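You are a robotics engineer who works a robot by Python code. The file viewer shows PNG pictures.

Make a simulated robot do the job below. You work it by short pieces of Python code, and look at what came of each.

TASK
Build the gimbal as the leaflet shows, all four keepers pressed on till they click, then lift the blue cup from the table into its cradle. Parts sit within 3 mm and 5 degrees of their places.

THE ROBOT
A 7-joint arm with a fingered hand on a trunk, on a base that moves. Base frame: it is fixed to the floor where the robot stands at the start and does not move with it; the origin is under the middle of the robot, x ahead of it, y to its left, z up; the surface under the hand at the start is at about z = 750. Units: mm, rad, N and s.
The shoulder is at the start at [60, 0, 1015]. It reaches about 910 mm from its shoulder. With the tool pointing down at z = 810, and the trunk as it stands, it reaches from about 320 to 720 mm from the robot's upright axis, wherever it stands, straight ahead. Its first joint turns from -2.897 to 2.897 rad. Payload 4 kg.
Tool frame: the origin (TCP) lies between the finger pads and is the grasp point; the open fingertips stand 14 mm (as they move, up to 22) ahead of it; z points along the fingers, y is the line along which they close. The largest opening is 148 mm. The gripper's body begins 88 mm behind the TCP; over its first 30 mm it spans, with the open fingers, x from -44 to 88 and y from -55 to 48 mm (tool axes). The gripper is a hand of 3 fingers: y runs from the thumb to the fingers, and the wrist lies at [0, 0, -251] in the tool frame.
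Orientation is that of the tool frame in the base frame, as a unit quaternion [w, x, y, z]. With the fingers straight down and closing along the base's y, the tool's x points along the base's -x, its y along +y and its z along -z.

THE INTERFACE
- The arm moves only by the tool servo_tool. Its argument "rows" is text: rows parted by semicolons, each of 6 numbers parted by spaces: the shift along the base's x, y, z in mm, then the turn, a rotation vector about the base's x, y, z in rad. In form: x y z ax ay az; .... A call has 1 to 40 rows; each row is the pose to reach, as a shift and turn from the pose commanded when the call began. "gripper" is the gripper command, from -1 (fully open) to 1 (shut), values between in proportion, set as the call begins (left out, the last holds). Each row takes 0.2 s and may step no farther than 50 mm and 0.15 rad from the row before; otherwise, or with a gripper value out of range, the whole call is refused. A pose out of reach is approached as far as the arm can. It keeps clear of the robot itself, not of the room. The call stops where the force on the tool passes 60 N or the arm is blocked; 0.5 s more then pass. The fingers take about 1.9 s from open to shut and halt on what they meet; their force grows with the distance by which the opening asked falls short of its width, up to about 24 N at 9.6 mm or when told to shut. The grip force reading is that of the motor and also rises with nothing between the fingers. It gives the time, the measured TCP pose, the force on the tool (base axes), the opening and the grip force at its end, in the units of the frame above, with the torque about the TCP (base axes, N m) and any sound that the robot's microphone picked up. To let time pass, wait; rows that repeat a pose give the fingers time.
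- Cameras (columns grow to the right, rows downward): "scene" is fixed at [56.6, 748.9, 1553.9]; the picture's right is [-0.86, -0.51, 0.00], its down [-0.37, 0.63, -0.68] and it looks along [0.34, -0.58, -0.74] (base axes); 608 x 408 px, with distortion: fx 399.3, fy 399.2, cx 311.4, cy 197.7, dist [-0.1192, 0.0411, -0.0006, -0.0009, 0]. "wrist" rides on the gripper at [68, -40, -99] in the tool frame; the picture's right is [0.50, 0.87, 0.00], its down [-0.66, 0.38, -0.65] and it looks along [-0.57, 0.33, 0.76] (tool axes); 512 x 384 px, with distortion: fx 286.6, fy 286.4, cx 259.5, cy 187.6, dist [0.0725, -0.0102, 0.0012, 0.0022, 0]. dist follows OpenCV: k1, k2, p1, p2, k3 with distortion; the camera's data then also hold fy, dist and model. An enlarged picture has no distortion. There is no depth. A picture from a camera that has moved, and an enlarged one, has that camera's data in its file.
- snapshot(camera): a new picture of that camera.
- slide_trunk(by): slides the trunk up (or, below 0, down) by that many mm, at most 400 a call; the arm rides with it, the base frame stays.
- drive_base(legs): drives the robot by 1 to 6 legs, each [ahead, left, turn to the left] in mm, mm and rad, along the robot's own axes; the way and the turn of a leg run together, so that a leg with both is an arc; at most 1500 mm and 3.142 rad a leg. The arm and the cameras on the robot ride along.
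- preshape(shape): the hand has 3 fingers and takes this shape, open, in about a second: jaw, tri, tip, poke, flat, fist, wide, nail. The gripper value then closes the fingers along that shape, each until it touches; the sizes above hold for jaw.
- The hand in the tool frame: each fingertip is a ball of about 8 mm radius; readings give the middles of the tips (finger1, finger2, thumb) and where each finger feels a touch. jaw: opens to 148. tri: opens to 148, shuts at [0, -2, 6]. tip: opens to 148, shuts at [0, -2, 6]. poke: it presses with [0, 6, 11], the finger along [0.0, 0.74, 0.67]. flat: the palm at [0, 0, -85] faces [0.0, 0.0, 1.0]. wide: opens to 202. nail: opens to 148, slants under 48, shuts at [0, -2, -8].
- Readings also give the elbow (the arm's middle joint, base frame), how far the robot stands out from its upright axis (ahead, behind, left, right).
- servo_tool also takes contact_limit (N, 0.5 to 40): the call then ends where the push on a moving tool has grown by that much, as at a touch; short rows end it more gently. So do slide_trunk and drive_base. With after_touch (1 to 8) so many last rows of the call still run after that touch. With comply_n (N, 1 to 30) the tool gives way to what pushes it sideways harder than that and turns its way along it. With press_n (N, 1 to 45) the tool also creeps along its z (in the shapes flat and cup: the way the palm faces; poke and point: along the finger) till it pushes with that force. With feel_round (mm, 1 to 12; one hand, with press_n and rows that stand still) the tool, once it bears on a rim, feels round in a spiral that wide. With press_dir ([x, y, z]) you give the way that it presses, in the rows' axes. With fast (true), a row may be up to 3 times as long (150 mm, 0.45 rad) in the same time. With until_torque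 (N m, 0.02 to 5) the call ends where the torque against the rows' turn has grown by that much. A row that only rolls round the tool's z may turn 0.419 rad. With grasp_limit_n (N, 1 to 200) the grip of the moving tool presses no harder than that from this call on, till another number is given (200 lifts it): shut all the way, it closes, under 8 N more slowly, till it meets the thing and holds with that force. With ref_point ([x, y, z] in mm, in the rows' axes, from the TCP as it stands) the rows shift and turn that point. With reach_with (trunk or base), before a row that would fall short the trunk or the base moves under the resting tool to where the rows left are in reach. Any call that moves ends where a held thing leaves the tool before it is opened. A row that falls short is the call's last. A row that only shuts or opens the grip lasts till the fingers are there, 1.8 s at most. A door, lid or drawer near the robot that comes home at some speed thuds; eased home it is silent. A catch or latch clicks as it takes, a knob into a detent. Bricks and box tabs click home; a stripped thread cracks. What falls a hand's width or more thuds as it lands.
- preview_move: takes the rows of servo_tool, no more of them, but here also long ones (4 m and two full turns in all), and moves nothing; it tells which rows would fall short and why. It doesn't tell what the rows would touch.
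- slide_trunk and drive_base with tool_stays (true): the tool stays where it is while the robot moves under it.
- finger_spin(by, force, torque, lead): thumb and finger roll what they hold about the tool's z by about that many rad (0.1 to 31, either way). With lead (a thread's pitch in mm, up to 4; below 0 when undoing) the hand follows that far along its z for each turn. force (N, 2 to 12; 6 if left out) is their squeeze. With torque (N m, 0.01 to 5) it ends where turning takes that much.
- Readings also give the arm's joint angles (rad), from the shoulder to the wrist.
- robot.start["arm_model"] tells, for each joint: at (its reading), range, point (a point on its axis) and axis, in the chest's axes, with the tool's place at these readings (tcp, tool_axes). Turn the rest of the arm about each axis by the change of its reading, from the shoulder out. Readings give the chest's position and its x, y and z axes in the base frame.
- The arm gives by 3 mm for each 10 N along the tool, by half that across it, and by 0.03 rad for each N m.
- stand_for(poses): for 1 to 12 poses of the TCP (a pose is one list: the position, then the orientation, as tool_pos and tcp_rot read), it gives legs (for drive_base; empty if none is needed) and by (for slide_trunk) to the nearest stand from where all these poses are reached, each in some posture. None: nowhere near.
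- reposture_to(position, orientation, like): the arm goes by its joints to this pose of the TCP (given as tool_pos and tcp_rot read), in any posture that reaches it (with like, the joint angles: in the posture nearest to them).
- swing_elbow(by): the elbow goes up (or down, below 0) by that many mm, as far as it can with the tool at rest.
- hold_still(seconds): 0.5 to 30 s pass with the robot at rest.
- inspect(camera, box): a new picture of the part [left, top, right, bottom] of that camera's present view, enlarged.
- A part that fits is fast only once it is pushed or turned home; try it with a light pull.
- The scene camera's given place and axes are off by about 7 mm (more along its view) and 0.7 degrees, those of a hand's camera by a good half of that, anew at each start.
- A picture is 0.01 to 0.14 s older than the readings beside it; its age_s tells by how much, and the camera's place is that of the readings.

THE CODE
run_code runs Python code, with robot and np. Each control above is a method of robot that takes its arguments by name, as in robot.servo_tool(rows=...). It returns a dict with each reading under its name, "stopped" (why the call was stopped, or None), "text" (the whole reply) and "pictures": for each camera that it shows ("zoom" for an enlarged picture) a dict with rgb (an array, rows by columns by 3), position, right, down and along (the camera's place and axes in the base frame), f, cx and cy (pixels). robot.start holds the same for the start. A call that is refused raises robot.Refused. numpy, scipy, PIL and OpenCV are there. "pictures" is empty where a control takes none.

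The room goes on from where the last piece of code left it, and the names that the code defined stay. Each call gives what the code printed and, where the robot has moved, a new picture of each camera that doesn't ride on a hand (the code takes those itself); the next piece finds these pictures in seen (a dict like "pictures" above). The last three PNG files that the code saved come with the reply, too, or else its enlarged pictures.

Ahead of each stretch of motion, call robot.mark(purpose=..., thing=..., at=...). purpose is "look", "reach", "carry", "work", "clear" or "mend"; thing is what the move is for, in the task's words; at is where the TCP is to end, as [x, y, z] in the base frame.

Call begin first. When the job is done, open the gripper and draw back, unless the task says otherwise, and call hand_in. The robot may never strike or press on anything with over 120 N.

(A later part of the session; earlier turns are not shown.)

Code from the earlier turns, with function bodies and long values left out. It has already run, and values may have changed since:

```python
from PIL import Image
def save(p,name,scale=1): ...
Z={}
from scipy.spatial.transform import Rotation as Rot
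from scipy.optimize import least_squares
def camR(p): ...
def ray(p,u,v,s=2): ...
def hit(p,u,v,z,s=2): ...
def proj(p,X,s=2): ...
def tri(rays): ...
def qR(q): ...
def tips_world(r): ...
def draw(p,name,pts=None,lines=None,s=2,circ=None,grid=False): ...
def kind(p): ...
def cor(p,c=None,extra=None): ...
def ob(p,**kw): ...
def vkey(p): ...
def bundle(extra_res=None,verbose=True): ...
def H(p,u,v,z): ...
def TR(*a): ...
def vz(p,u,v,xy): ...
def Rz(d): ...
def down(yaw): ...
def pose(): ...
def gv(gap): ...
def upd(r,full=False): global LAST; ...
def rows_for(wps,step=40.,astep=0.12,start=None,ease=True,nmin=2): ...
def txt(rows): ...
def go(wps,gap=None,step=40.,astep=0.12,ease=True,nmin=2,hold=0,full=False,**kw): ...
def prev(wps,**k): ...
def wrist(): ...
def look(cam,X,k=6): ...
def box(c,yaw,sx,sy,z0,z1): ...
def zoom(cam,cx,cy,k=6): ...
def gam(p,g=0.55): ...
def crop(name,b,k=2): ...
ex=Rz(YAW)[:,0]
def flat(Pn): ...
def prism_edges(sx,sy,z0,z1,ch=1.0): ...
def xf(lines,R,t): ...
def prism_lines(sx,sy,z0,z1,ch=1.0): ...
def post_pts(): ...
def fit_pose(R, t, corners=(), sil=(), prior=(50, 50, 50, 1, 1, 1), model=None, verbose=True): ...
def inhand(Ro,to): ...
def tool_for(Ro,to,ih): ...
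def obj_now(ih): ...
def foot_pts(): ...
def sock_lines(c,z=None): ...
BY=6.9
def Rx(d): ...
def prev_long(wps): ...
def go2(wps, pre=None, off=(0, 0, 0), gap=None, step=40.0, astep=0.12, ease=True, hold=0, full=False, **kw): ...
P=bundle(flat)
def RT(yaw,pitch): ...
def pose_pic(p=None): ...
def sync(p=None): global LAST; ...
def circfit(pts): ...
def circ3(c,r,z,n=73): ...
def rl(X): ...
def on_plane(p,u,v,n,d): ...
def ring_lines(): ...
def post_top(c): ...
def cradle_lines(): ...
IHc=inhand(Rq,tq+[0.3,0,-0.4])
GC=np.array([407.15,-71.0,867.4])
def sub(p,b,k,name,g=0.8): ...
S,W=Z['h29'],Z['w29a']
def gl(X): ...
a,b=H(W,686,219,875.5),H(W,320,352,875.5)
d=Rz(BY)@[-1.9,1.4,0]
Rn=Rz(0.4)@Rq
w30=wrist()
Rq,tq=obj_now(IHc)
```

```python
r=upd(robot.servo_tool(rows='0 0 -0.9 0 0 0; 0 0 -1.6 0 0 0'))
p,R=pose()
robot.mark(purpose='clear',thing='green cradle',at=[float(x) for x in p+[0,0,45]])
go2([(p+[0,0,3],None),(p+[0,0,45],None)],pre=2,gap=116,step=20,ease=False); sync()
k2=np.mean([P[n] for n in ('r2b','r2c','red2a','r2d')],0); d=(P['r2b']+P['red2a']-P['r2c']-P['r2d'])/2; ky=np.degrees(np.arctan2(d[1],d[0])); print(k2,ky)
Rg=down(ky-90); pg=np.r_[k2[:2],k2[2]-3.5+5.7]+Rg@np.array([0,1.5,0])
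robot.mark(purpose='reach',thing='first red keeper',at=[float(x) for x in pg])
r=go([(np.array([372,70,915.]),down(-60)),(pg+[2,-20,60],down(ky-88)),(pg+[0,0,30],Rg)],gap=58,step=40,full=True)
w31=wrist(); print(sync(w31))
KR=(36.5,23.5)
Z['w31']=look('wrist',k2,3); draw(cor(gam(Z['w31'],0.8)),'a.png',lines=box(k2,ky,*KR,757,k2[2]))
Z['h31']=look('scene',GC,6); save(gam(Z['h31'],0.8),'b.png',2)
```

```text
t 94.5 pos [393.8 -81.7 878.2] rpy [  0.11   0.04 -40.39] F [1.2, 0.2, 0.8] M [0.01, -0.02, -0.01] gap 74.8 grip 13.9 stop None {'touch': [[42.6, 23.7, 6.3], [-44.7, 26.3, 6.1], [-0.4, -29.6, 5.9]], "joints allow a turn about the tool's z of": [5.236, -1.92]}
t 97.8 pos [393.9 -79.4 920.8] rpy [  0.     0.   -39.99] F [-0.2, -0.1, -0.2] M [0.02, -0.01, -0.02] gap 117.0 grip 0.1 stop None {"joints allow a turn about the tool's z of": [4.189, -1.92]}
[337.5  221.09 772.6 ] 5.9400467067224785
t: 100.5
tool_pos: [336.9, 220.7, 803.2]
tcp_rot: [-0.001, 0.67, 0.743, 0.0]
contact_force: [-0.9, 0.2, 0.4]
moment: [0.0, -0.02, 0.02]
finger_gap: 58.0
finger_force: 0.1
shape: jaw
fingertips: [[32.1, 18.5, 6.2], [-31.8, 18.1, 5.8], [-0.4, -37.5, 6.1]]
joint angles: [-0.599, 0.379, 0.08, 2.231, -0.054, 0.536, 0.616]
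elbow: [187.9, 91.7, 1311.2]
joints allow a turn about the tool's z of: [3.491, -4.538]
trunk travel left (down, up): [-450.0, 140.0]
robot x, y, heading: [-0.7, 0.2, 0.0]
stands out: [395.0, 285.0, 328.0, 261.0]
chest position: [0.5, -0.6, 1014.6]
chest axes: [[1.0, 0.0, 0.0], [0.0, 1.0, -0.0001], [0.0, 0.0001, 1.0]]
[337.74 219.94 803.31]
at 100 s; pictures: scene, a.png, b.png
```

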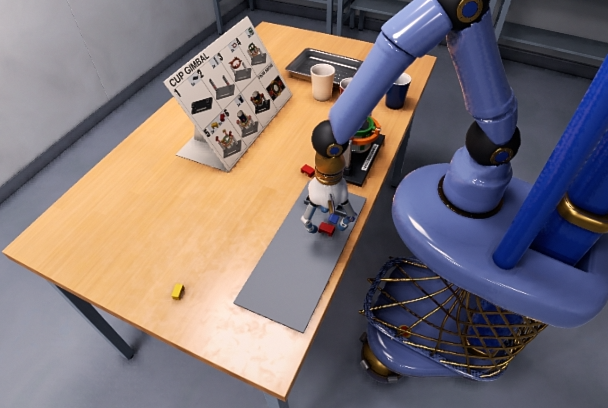

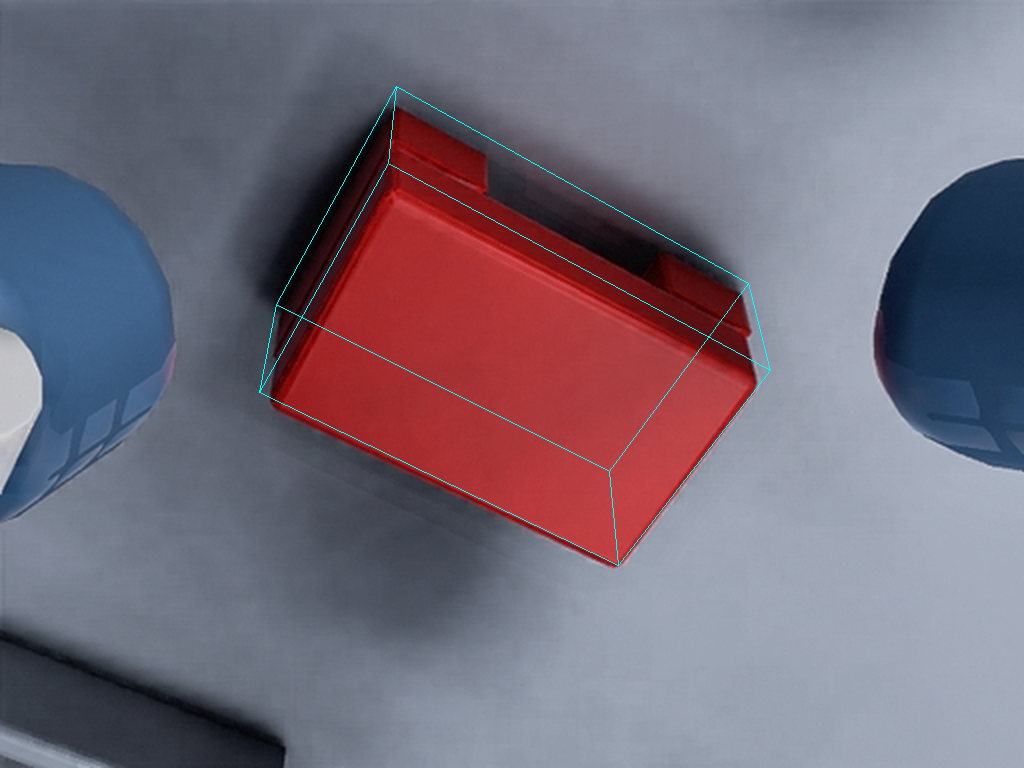

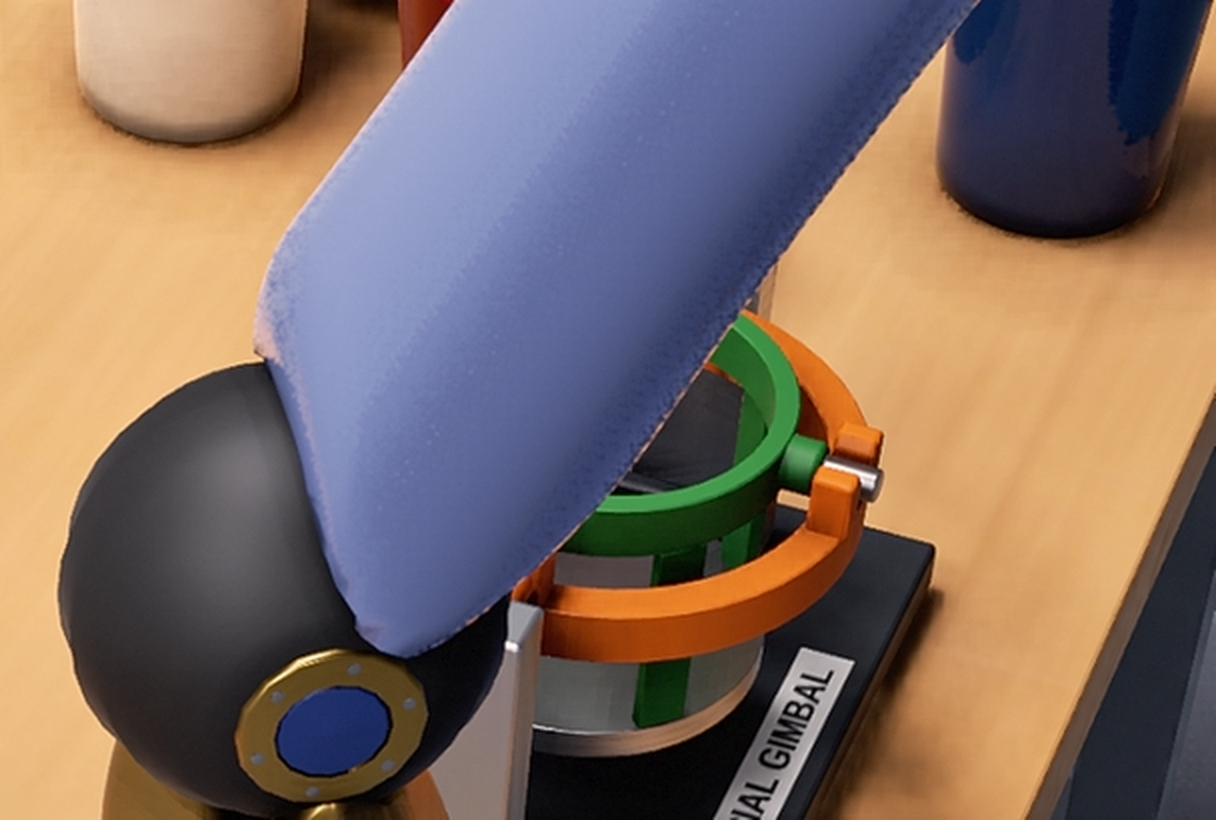

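```python
W=Z['w31']
def rect(c):
    c=np.array(c); ctr=c.mean(0); a=(c[1]+c[2]-c[0]-c[3])/2; b=(c[0]+c[1]-c[2]-c[3])/2
    return ctr,round(float(np.linalg.norm(a)),2),round(float(np.linalg.norm(b)),2),round(float(np.degrees(np.arctan2(a[1],a[0]))),2),round(float(np.degrees(np.arctan2(b[1],b[0])))-90,2)
c=[H(W,u,v,772.6) for u,v in [(392,190),(758,380),(616,570),(269,403)]]; print(rect(c))
for z in (756,757,758): a,b=H(W,396,108,z),H(W,744,286,z); print(z,a,b,np.linalg.norm(a-b))
print(c[0],c[1], vz(W,389,146,c[0][:2]), H(W,487,153,757),H(W,661,251,757))
k2,_,_,ky,_=rect(c)
Rg=down(ky-90); pg=np.r_[k2[:2],k2[2]-3.3+5.7]+Rg@np.array([0,0.5,0])
r=go([(pg,Rg)],gap=50,step=12); print(sync())
r=upd(robot.servo_tool(rows='0 0 0 0 0 0',gripper=1,grasp_limit_n=10),True)
Z['w32']=zoom('wrist',268,160,3); print(sync(Z['w32'])); draw(cor(gam(Z['w32'],0.8)),'a.png',lines=box(k2,ky,35.6,22.4,757,k2[2]))
Z['h32']=look('scene',k2,6); draw(cor(gam(Z['h32'],0.8)),'b.png',lines=box(k2,ky,35.6,22.4,757,k2[2]))
```

```text
(array([338.12, 220.11, 772.6 ]), 35.21, 22.54, 6.29, 6.35)
756 [319.37 228.98 756.  ] [354.71 233.91 756.  ] 35.69005240191511
757 [319.17 229.33 757.  ] [354.27 234.23 757.  ] 35.445426780307635
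758 [318.97 229.69 758.  ] [353.84 234.55 758.  ] 35.20080115870015
[319.53 229.25 772.6 ] [354.23 233.37 772.6 ] [319.04 228.98 764.37] [327.79 230.66 757.  ] [345.91 232.44 757.  ]
t 102.0 pos [338.8 220.9 776.6] rpy [ -0.08   0.09 -84.  ] F [0.8, -0.2, 0.5] M [0.0, 0.0, -0.01] gap 49.5 grip 0.0 stop None {"joints allow a turn about the tool's z of": [3.491, -4.538]}
[339.35 221.27 776.22]
t: 103.9
tool_pos: [338.8, 220.9, 776.6]
tcp_rot: [-0.001, 0.669, 0.743, 0.0]
contact_force: [-0.5, -0.2, 0.4]
mean force: [-0.16, -0.34, 0.01]
moment: [0.0, -0.03, 0.03]
finger_gap: 20.0
finger_force: 10.2
shape: jaw
fingertips: [[13.7, 6.1, 3.2], [-13.5, 6.3, 2.7], [0.0, -9.2, 3.0]]
touch: [[11.3, 6.0, 3.2], [-11.7, 7.1, 2.6], [0.1, -3.4, 3.0]]
joint angles: [-0.606, 0.456, 0.072, 2.231, -0.065, 0.459, 0.623]
elbow: [205.2, 103.9, 1300.2]
joints allow a turn about the tool's z of: [3.491, -4.538]
trunk travel left (down, up): [-450.0, 140.0]
robot x, y, heading: [-0.7, 0.2, 0.0]
stands out: [397.0, 285.0, 328.0, 261.0]
chest position: [0.5, -0.6, 1014.6]
chest axes: [[1.0, 0.0, 0.0], [0.0, 1.0, -0.0001], [0.0, 0.0001, 1.0]]
[339.34 221.27 776.21]
at 104 s; pictures: scene, a.png, b.png
```

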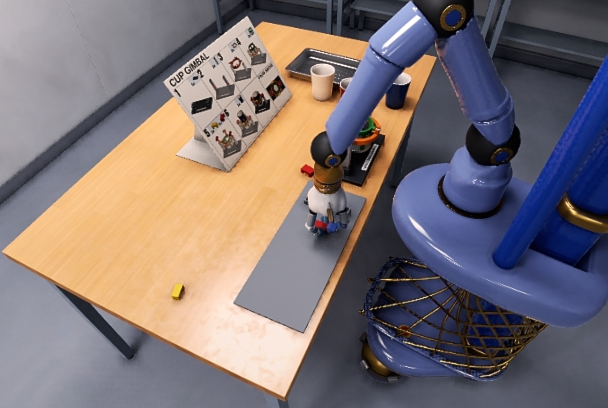

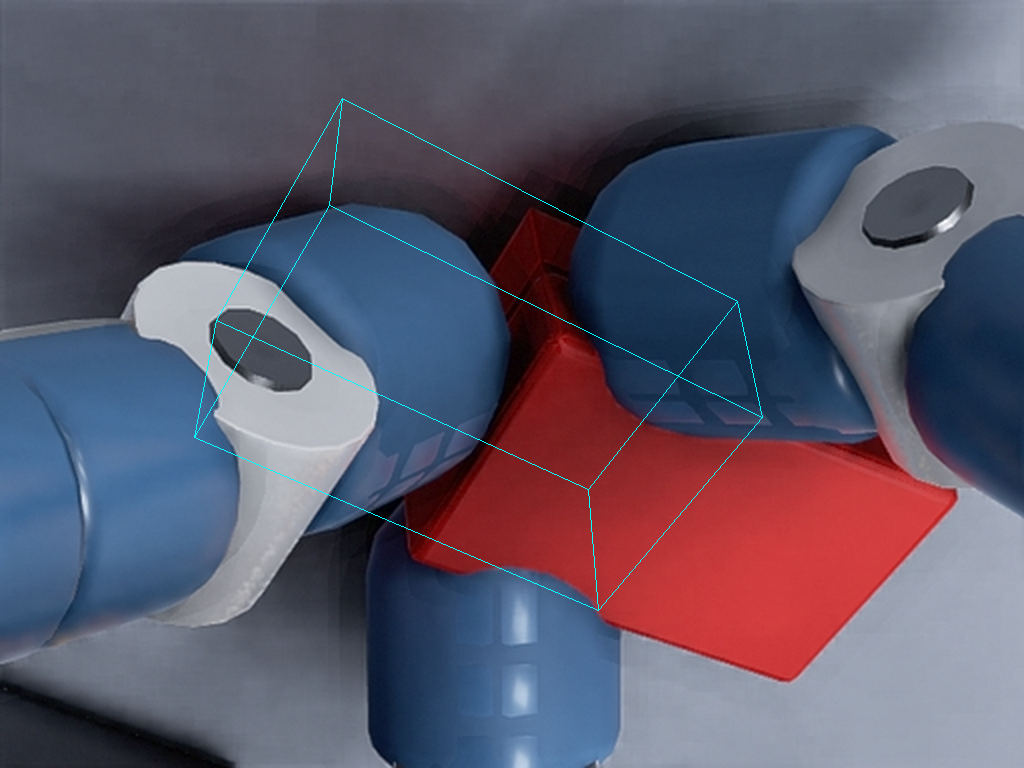

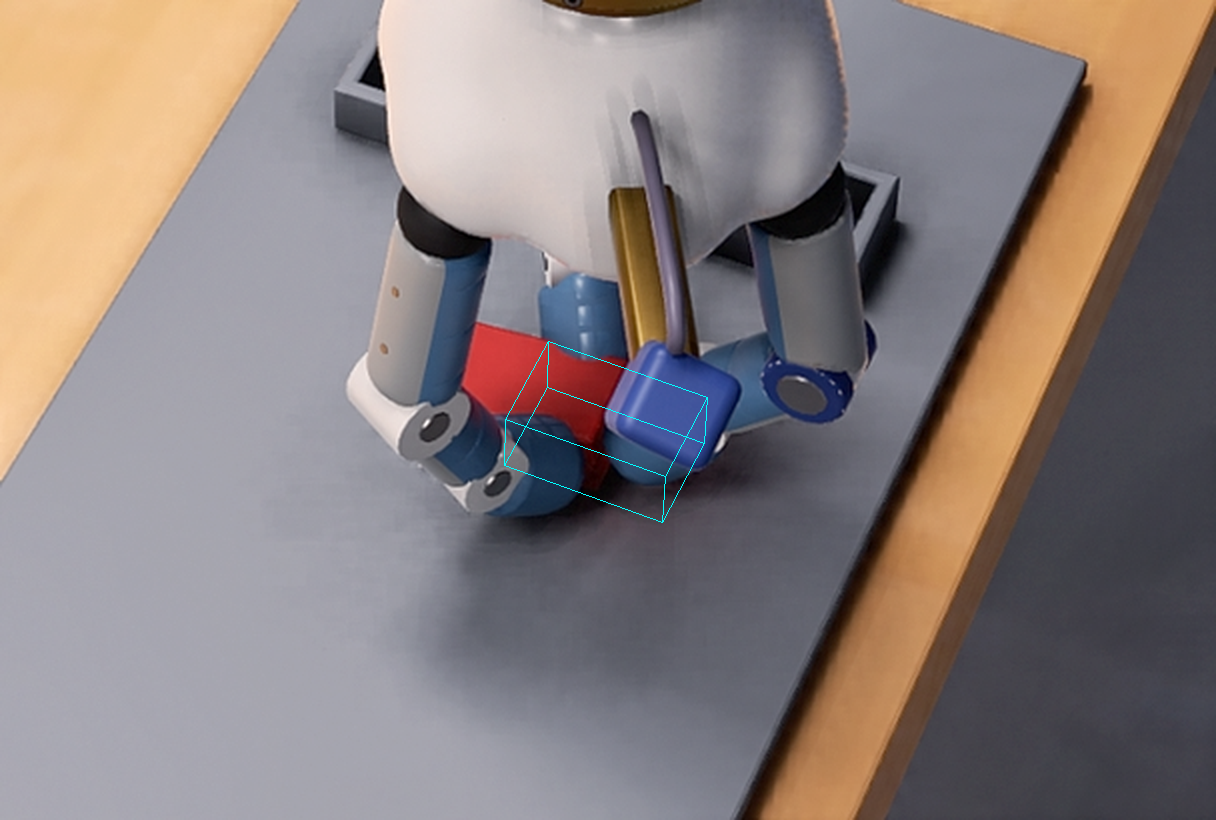

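```python
KL,KW,KH=35.6,22.8,16.0
def kpts(L=KL,Wd=KW,Hh=KH,i=0.35):
    a,b=L/2-i,Wd/2-i
    return dict(t1=[-a,b,-i],t2=[a,b,-i],t3=[a,-b,-i],t4=[-a,-b,-i],b1=[-a,b,-Hh+i],b2=[a,b,-Hh+i],b3=[a,-b,-Hh+i],b4=[-a,-b,-Hh+i],m1=[-a,b,-8],m2=[a,b,-8])
def kl(L=KL,Wd=KW,Hh=KH): return box((0,0),0,L,Wd,-Hh,0)
kp=kpts(); W=Z['w32']
Rk,tk=fit_pose(Rz(ky),k2+14*ex+[0,0,3],corners=[(W,kp['t1'],561,336),(W,kp['t2'],956,493),(W,kp['t3'],790,682),(W,kp['t4'],410,556),(W,kp['b1'],531,211),(Z['h32'],kp['t3'],478,324)])
IHk=inhand(Rk,tk); print(IHk[1])
draw(cor(gam(W,0.8)),'a.png',lines=xf(kl(),Rk,tk)); draw(cor(gam(Z['h32'],0.8)),'b.png',lines=xf(kl(),Rk,tk))
```

```text
res [-0.2  -0.48  1.13  0.01 -1.25 -0.84 -0.32  0.39  0.18  0.37 -2.32 -2.04] 
sd [0.36 0.4  0.68 0.81 0.68 0.47] 
t [354.19 224.39 777.09] rpy [-0.91  5.94  7.42]
[ 1.56 15.09 -0.88]
at 104 s; pictures: a.png, b.png
```

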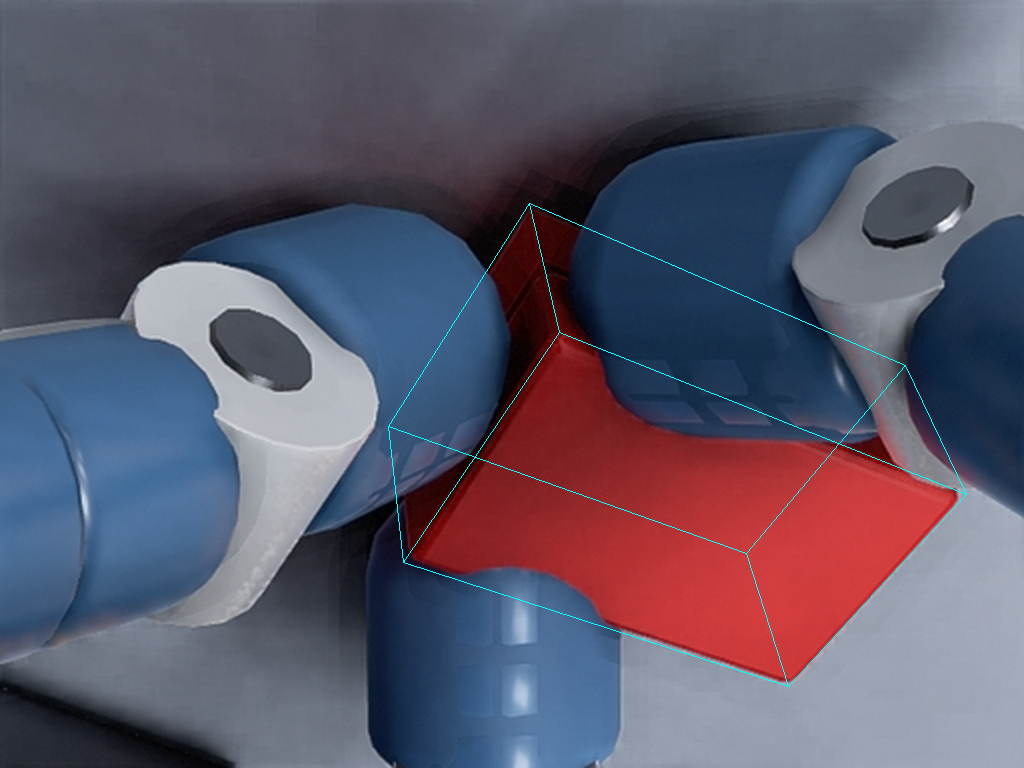

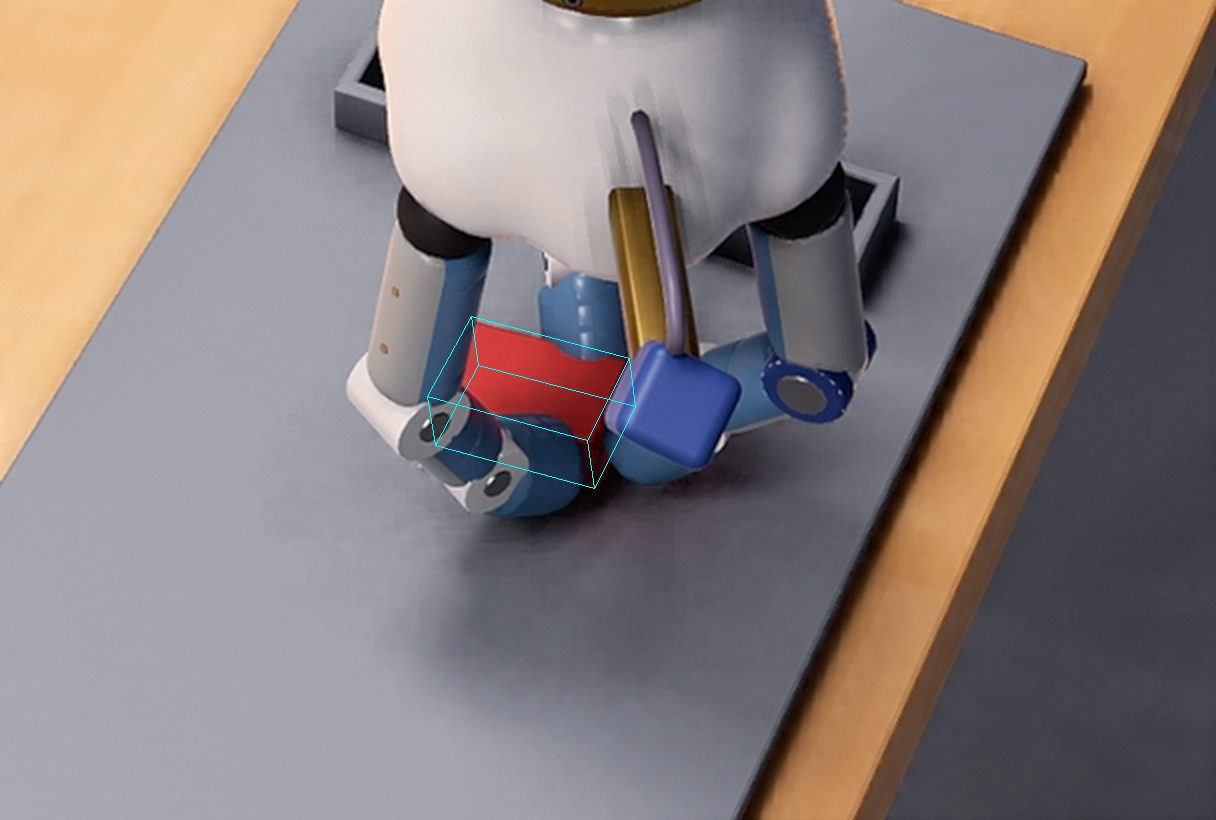

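```python
def fit_keeper(Rk,tk,corners,xc=0.0,sx=0.4,verbose=True,pic=None):
    p,R=pose_pic(pic) if pic is not None else pose()
    def res(x):
        Rr=Rot.from_rotvec(x[3:]).as_matrix()@Rk; tt=tk+x[:3]; out=[x/np.array([10,10,10,.3,.3,.3])]
        for q,m,u,v in corners: out.append((proj(cor(q),Rr@np.array(m,float)+tt)[0]-[u,v])/(2.5 if kind(q)=='wrist' else 6))
        if xc is not None: out.append([((R.T@(tt-p))[0]-xc)/sx])
        return np.concatenate(out)
    s=least_squares(res,np.zeros(6),x_scale=[1,1,1,.01,.01,.01],loss='soft_l1'); x=s.x
    Rr=Rot.from_rotvec(x[3:]).as_matrix()@Rk; tt=tk+x[:3]
    if verbose: print('res',s.fun[6:],'\nt',tt,'rpy',Rot.from_matrix(Rr).as_euler('xyz',degrees=True),'in tool',R.T@(tt-p))
    return Rr,tt
Rk,tk=fit_keeper(Rk,tk,[(W,kp['t1'],561,336),(W,kp['t2'],956,493),(W,kp['t3'],790,682),(W,kp['t4'],410,556),(W,kp['b1'],531,211),(Z['h32'],kp['t3'],478,324)])
IHk=inhand(Rk,tk); PB=np.array([417.8,-158.7,875.4]); PA=np.array([396.3,16.2,875.4])
robot.mark(purpose='carry',thing='first red keeper',at=[float(x) for x in tool_for(Rz(BY),PB+[0,0,8],IHk)[0]])
p,R=pose()
wps=[(p+[0,0,20],None),tool_for(Rz(BY),np.array([365,140,885.]),IHk),tool_for(Rz(BY),np.array([390,10,918.]),IHk),tool_for(Rz(BY),PB+[-3,25,40],IHk),tool_for(Rz(BY),PB+[0,0,25],IHk)]
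r=go(wps,step=34,full=True,grasp_limit_n=6)
Z['w33']=zoom('wrist',280,150,3); print(sync(Z['w33'])); Rq,tq=obj_now(IHk); print(tq)
PT=lambda c: box(c,BY,28,16,830,875.4)
draw(cor(gam(Z['w33'],0.8)),'a.png',lines=xf(kl(),Rq,tq)[1:2]+PT(PB)[1:])
Z['h33']=look('scene',PB,6); draw(cor(gam(Z['h33'],0.8)),'b.png',lines=xf(kl(),Rq,tq)[:2]+PT(PB)[1:2])
```

```text
res [-0.57 -0.43  0.26  0.15 -1.19 -0.67  0.31  0.14  0.4   1.5  -1.15 -0.94  2.59] 
t [354.64 223.91 776.3 ] rpy [-1.18  5.4   7.63] in tool [ 1.04 15.49 -0.1 ]
t: 107.6
tool_pos: [400.7, -162.5, 898.3]
tcp_rot: [0.022, 0.67, 0.741, 0.043]
contact_force: [0.7, -0.7, -0.4]
moment: [-0.01, 0.07, 0.04]
finger_gap: 20.8
finger_force: 6.8
shape: jaw
fingertips: [[14.9, 6.1, 4.1], [-14.8, 7.4, 3.1], [0.4, -10.3, 2.8]]
touch: [[11.8, 5.5, 3.9], [-11.4, 7.4, 4.3], [0.0, -3.1, 2.7]]
joint angles: [0.119, 0.199, -0.414, 2.124, 0.22, 0.784, -0.773]
elbow: [156.4, -26.9, 1335.8]
joints allow a turn about the tool's z of: [4.538, -2.269]
trunk travel left (down, up): [-450.0, 140.0]
robot x, y, heading: [-0.7, 0.2, 0.0]
stands out: [442.0, 285.0, 327.0, 261.0]
chest position: [0.5, -0.6, 1014.6]
chest axes: [[1.0, 0.0, 0.0], [0.0, 1.0, -0.0001], [0.0, 0.0001, 1.0]]
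[ 400.86 -162.71  898.97]
[ 416.1  -160.18  900.57]
at 108 s; pictures: scene, a.png, b.png
```

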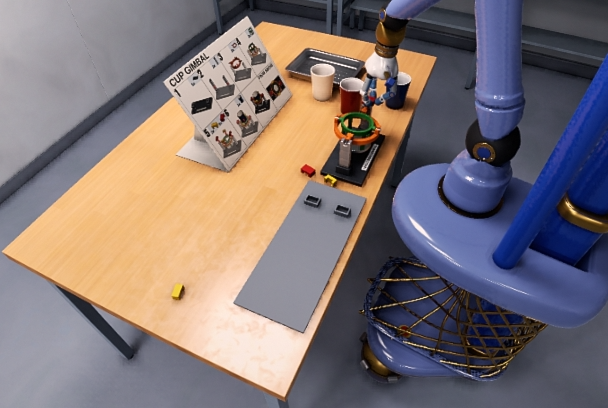

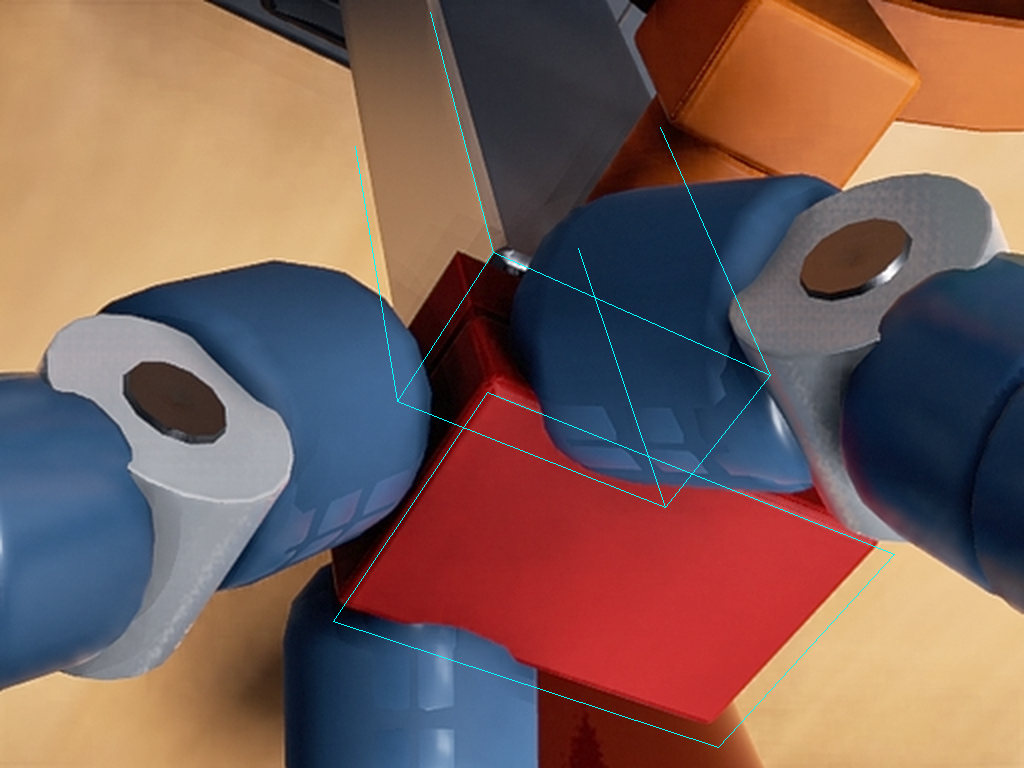

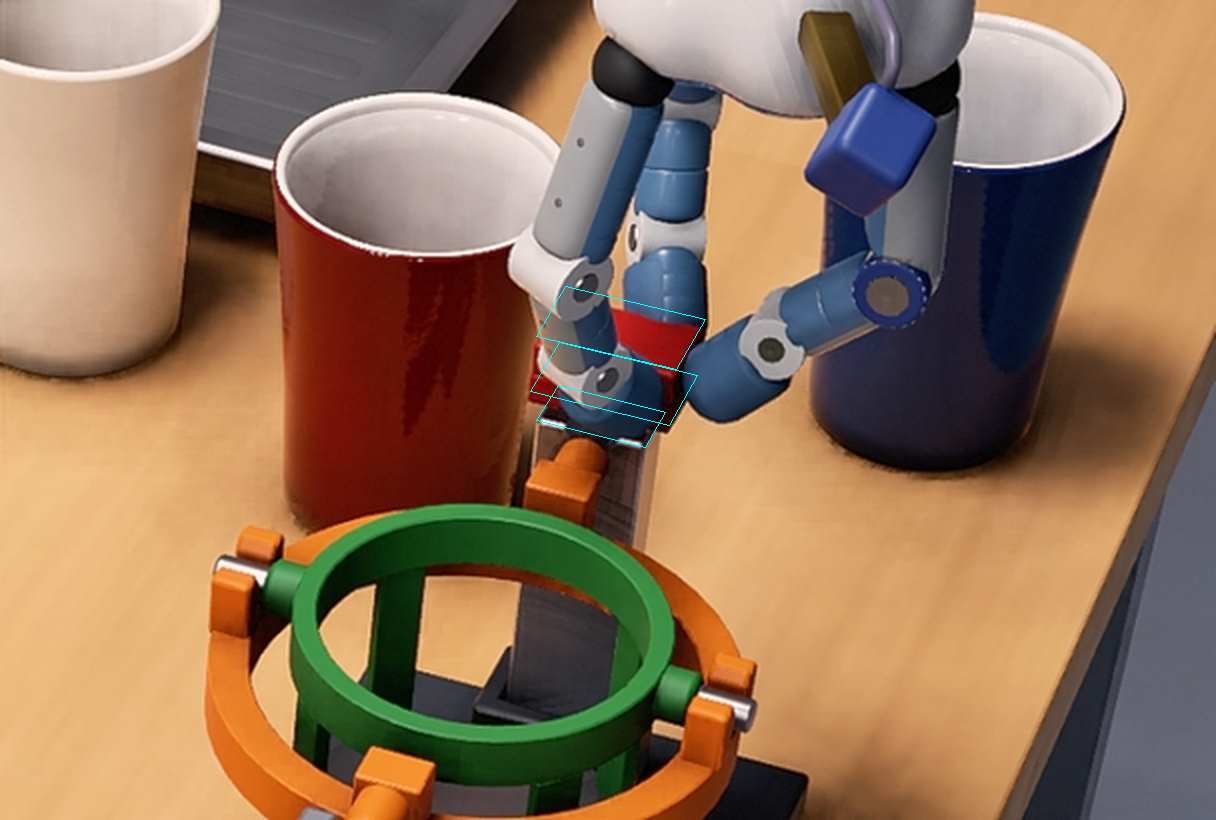

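```python
W,S=Z['w33'],Z['h33']
Rk,tk=fit_keeper(Rq,tq,[(W,kp['t1'],494,387),(W,kp['t2'],878,542),(W,kp['t3'],708,722),(W,kp['t4'],339,603),(W,kp['b1'],459,253),(W,kp['m1'],474,313)],pic=W)
Rpo,tpo=fit_pose(Rz(BY),PB-[0,0,112],corners=[(W,[-13.3,7.3,111.4],505,258)],sil=[(W,345,20),(W,368,165),(W,391,290),(W,611,8),(W,654,95)],prior=(3,3,0.3,.004,.004,.01))
top=tpo+Rpo[:,2]*112; print('post top',top,'keeper bottom',tk-Rk[:,2]*16,'offset',Rz(BY).T@(tk-Rk[:,2]*16-top))
draw(cor(gam(W,0.7)),'a.png',lines=xf(kl(),Rk,tk)+xf(prism_lines(28,16,60,112),Rpo,tpo)[1:])
draw(cor(gam(S,0.7)),'b.png',lines=xf(kl(),Rk,tk)[:2]+xf(prism_lines(28,16,60,112),Rpo,tpo)[1:2],s=8); crop('b.png',(1900,1100,3100,2000),1)
```

```text
res [-0.71 -0.67  0.34 -0.72 -0.75 -0.16 -0.47 -0.35  0.55  2.82  0.64  2.76  2.85] 
t [ 415.99 -160.06  899.18] rpy [1.14 1.84 6.33] in tool [ 1.14 15.27  1.28]
res [-1.05 -0.55  0.22  1.55  0.77 -0.34 -3.06] 
sd [0.45 0.39 0.37 0.22 0.21 0.61] 
t [ 417.93 -157.78  763.59] rpy [0.17 0.05 7.23]
post top [ 418.08 -158.09  875.59] keeper bottom [ 415.45 -159.8   883.19] offset [-2.81 -1.38  7.61]
at 108 s; pictures: a.png, b.png
```

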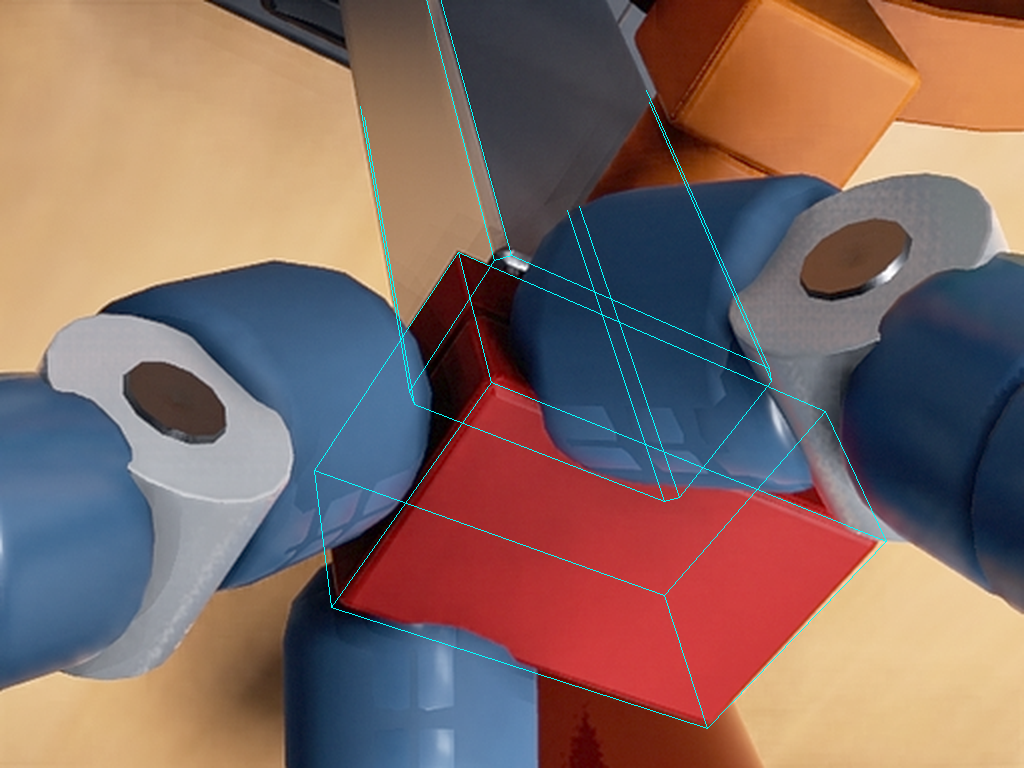

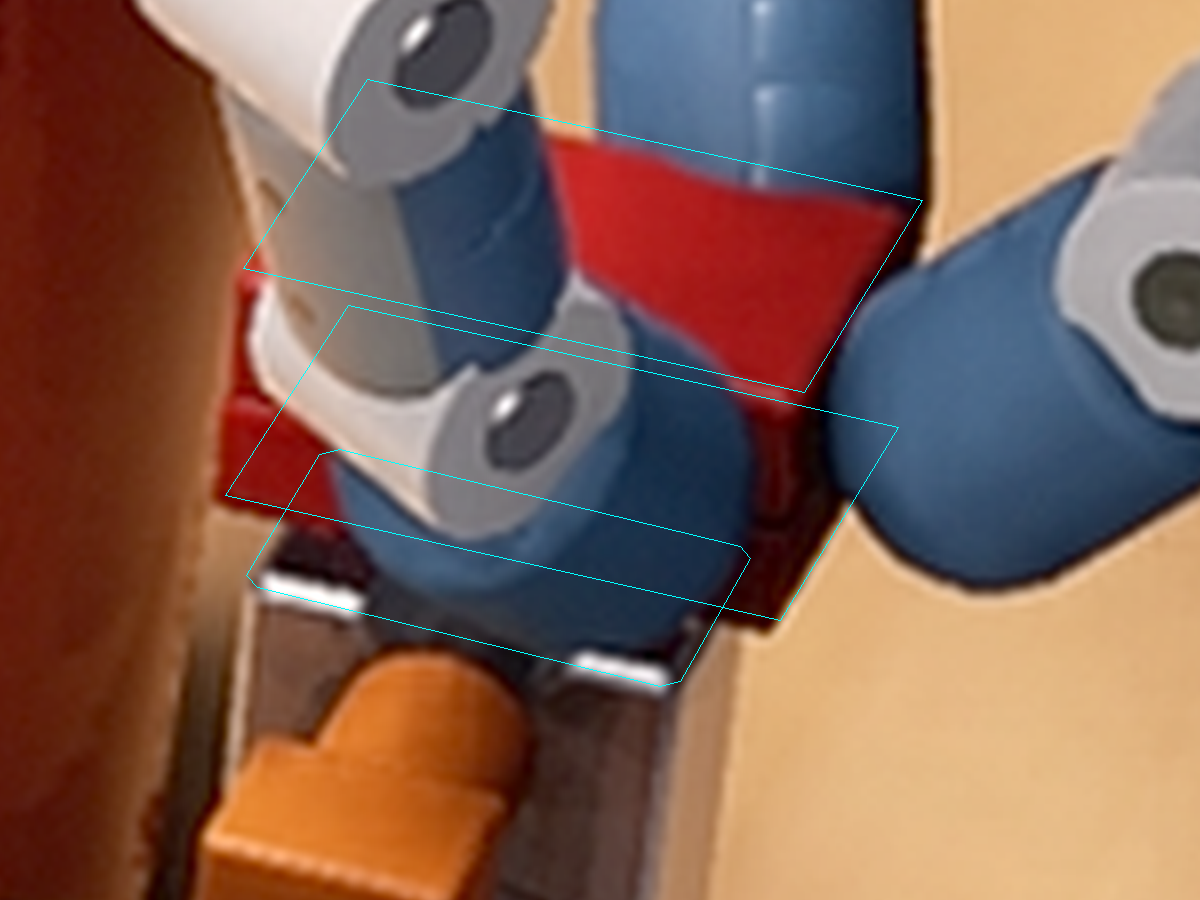

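```python
tk2=tk+Rz(BY)@[0.7,-0.7,-1.2]; IHk=inhand(Rk,tk2); PBt=top.copy()
r=go([tool_for(Rz(7.1),PBt+[0,0,18.3],IHk)],step=3)
Z['w34']=zoom('wrist',280,150,3); print(sync(Z['w34'])); Rq,tq=obj_now(IHk); print(tq)
save(gam(Z['w34'],0.7),'a.png',2)
Z['h34']=look('scene',PB,6); sub(Z['h34'],(475,275,775,500),4,'b.png',0.7)
```

```text
t 108.6 pos [ 402.8 -160.6  895.2] rpy [  6.93   0.5  -83.55] F [-0.5, -0.7, 0.8] M [0.01, 0.0, -0.03] gap 19.3 grip 6.3 stop None {'touch': [[12.6, 6.2, 3.7], [-11.7, 7.1, 4.1], [0.3, -2.6, 4.3]], "joints allow a turn about the tool's z of": [4.538, -2.269]}
[ 404.01 -160.03  894.36]
[ 419.91 -157.77  893.79]
at 109 s; pictures: scene, a.png, b.png
```

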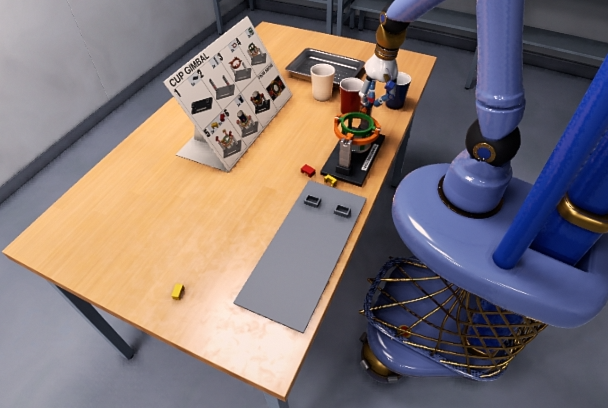

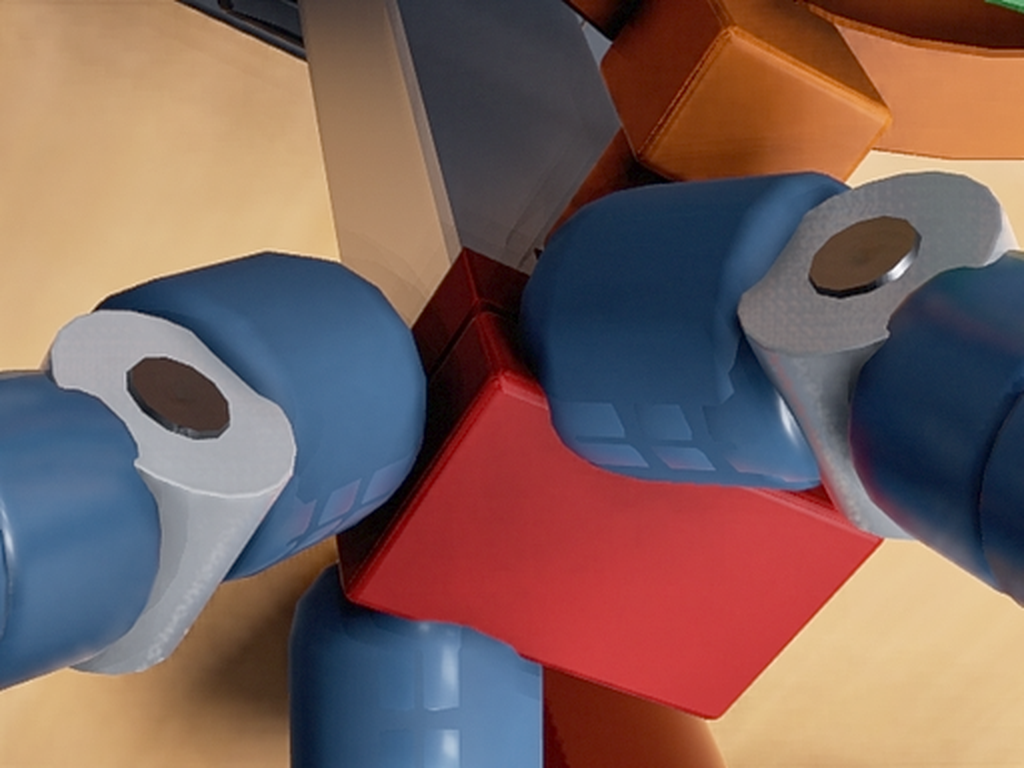

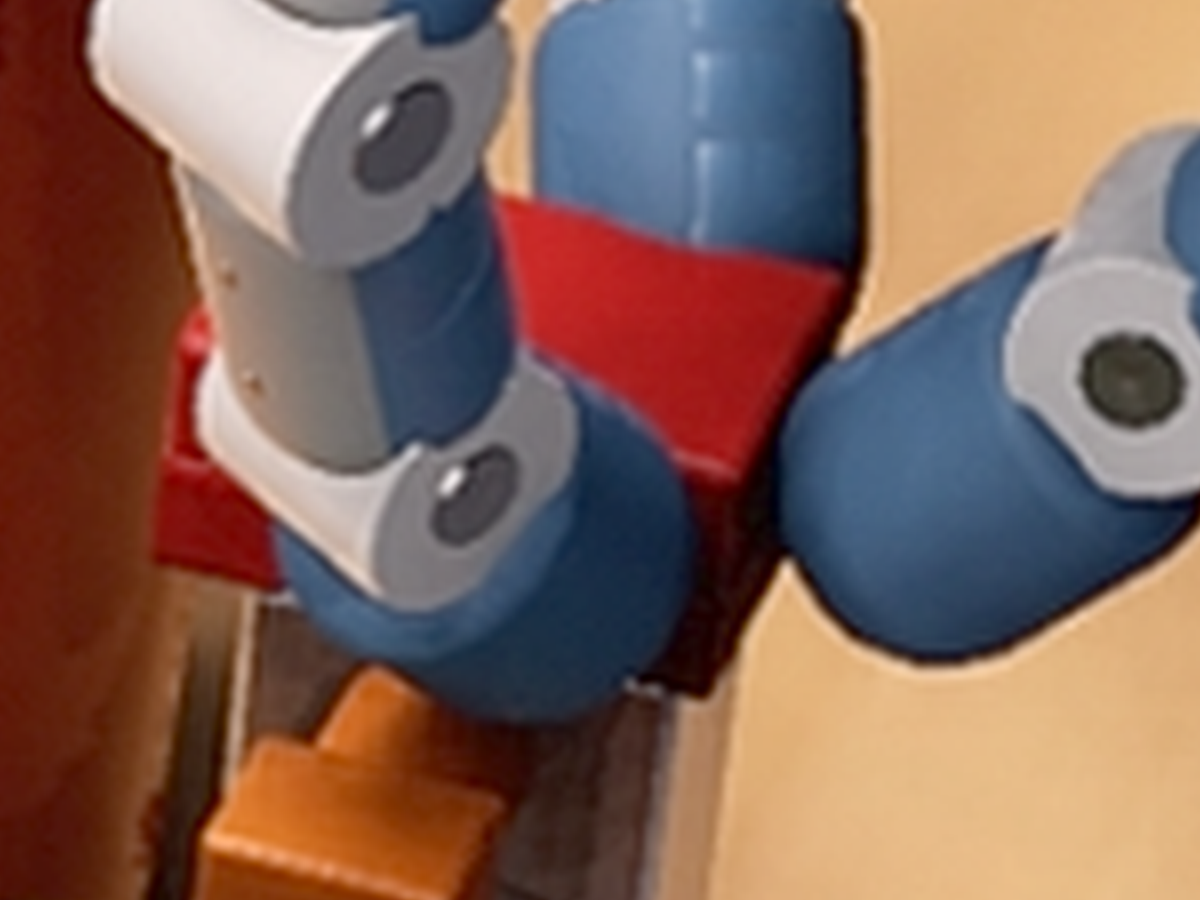

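```python
def sil_res(q,u,v,Rr,tt,o):
    oo,d=ray(q,u,v); oo=Rr.T@(oo-tt); d=Rr.T@d; n=np.array([-d[1],d[0]]); n/=np.linalg.norm(n)
    s=(o-oo[:2])@n; e=s.max() if abs(s.max())<abs(s.min()) else s.min()
    return e
def edge_res(q,u,v,A,B):
    uv=proj(q,np.array([A,B])); d=uv[1]-uv[0]; n=np.array([-d[1],d[0]])/np.linalg.norm(d); return (np.array([u,v])-uv[0])@n
def joint(Rk,tk,corners,Rt,tt,tcorners=(),tsil=(),tedges=(),o=None,xc=0.0,sx=0.7,W=None,tprior=(1.5,1.5,0.3,.005,.005,.01)):
    o=prism_edges(28,16,0,1)[0] if o is None else o
    p,R=pose_pic(W)
    def cam(q,x):
        c=cor(q)
        if kind(q)=='wrist': c=dict(c); c['position']=c['position']+x[12:15]
        return c
    def res(x):
        R1=Rot.from_rotvec(x[3:6]).as_matrix()@Rk; t1=tk+x[:3]; R2=Rot.from_rotvec(x[9:12]).as_matrix()@Rt; t2=tt+x[6:9]
        out=[x/np.r_[10,10,10,.3,.3,.3,tprior,1.2,1.2,1.2]]
        sg=lambda q: 2.5 if kind(q)=='wrist' else 1.2
        for q,m,u,v in corners: out.append((proj(cam(q,x),R1@np.array(m,float)+t1)[0]-[u,v])/sg(q))
        for q,m,u,v in tcorners: out.append((proj(cam(q,x),R2@np.array(m,float)+t2)[0]-[u,v])/sg(q))
        for q,u,v in tsil: out.append([sil_res(cam(q,x),u,v,R2,t2,o)/0.2])
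        for q,A,B,u,v in tedges: out.append([edge_res(cam(q,x),u,v,R2@np.array(A,float)+t2,R2@np.array(B,float)+t2)/sg(q)])
        if xc is not None: out.append([((R.T@(t1-p-x[12:15]))[0]-xc)/sx])
        return np.concatenate(out)
    s=least_squares(res,np.zeros(15),x_scale=[1,1,1,.01,.01,.01]*2+[1,1,1],loss='soft_l1'); x=s.x
    R1=Rot.from_rotvec(x[3:6]).as_matrix()@Rk; t1=tk+x[:3]; R2=Rot.from_rotvec(x[9:12]).as_matrix()@Rt; t2=tt+x[6:9]
    print('res',s.fun[15:]); print('cam shift',x[12:15],'target',t2,Rot.from_matrix(R2).as_euler('xyz',degrees=True)); print('keeper',t1,Rot.from_matrix(R1).as_euler('xyz',degrees=True),'in tool',R.T@(t1-p-x[12:15]))
    print('bottom rel target',R2.T@(t1-R1[:,2]*KH-t2),'rot rel',Rot.from_matrix(R2.T@R1).as_euler('xyz',degrees=True))
    return R1,t1-x[12:15],R2,t2-x[12:15]
W,S=Z['w34'],Z['h34']
Rk,tk,Rt,tt=joint(Rq,tq,[(W,kp['t1'],502,380),(W,kp['t2'],882,540),(W,kp['t3'],714,719),(W,kp['t4'],347,597),(W,kp['b1'],467,249),(S,kp['t1'],659.5,394.5),(S,kp['t4'],685.7,343),(S,kp['t2'],520.7,358.7),(S,kp['b2'],513.7,415.2),(S,kp['b1'],651.2,449.2)],
  Rz(7.1),PBt,tsil=[(W,301,10),(W,338,255),(W,571,10),(W,619,122),(S,535.7,430),(S,532.2,465),(S,659.3,445),(S,654,495)],tedges=[(W,[-14,7,0],[-14,7,-50],386,5),(W,[-14,7,0],[-14,7,-50],450,262),(W,[-13,8,0],[-13,8,-50],398,5),(W,[-13,8,0],[-13,8,-50],462,243)],W=W)
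draw(cor(gam(W,0.7)),'a.png',lines=xf(kl(),Rk,tk)+xf(prism_lines(28,16,-50,0),Rt,tt)[1:])
```

```text
res [-0.72  0.    1.3  -1.03 -0.72 -0.03 -0.67 -0.09  0.73  2.97 -1.36 -0.2   0.04  2.37  0.    1.69  1.11 -1.25 -0.36 -1.56 -0.35  1.41  0.24 -0.36
 -0.53 -0.26 -0.21  1.29  0.29  0.59 -0.82  0.02  2.02]
cam shift [-1.05 -0.1   0.22] target [ 417.77 -158.05  875.59] [-0.07  0.14  6.93]
keeper [ 418.55 -156.92  894.76] [ 0.1  -0.06  7.08] in tool [ 1.41 15.75  1.76]
bottom rel target [0.92 1.06 3.17] rot rel [ 0.17 -0.19  0.15]
at 109 s; pictures: a.png
```

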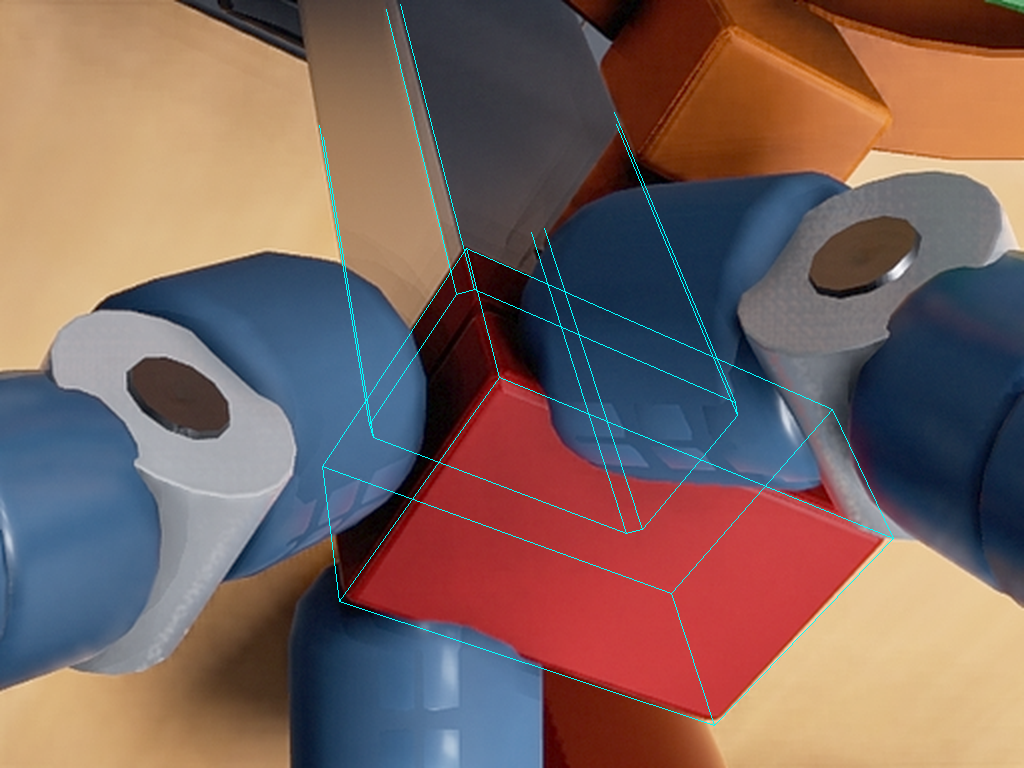

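```python
d=Rz(BY)@[-0.7,-0.8,0]
rows=np.array([np.r_[d[:2],-z,0,0,0] for z in np.arange(1.2,12.5,1.4)])
r=upd(robot.servo_tool(rows=txt(rows),contact_limit=3),True)
Z['w35']=zoom('wrist',280,150,3); print(sync(Z['w35']))
save(gam(Z['w35'],0.7),'a.png',2)
Z['h35']=look('scene',PB,6); sub(Z['h35'],(475,275,775,500),4,'b.png',0.7)
```

```text
t: 110.7
tool_pos: [401.1, -160.1, 885.8]
tcp_rot: [0.037, 0.665, 0.744, 0.048]
contact_force: [-0.3, -0.5, 1.6]
moment: [0.04, -0.01, -0.02]
finger_gap: 20.2
finger_force: 5.5
shape: jaw
fingertips: [[14.7, 5.7, 3.7], [-14.8, 7.4, 3.1], [-0.4, -9.9, 3.6]]
touch: [[11.7, 7.2, 6.7], [-10.5, 7.0, 4.0], [0.0, -3.0, 4.2]]
joint angles: [0.126, 0.204, -0.4, 2.168, 0.246, 0.707, -0.81]
elbow: [157.8, -25.9, 1336.5]
joints allow a turn about the tool's z of: [4.538, -2.269]
trunk travel left (down, up): [-450.0, 140.0]
robot x, y, heading: [-0.7, 0.2, 0.0]
stands out: [441.0, 285.0, 327.0, 261.0]
chest position: [0.4, -0.7, 1014.6]
chest axes: [[1.0, 0.0, 0.0001], [0.0, 1.0, -0.0001], [-0.0001, 0.0001, 1.0]]
stopped in row 8: the force on the tool changed by as much as was asked; the commanded pose now lies on the row's line, as far along as the tool got
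[ 403.34 -160.76  885.13]
at 111 s; pictures: scene, a.png, b.png
```

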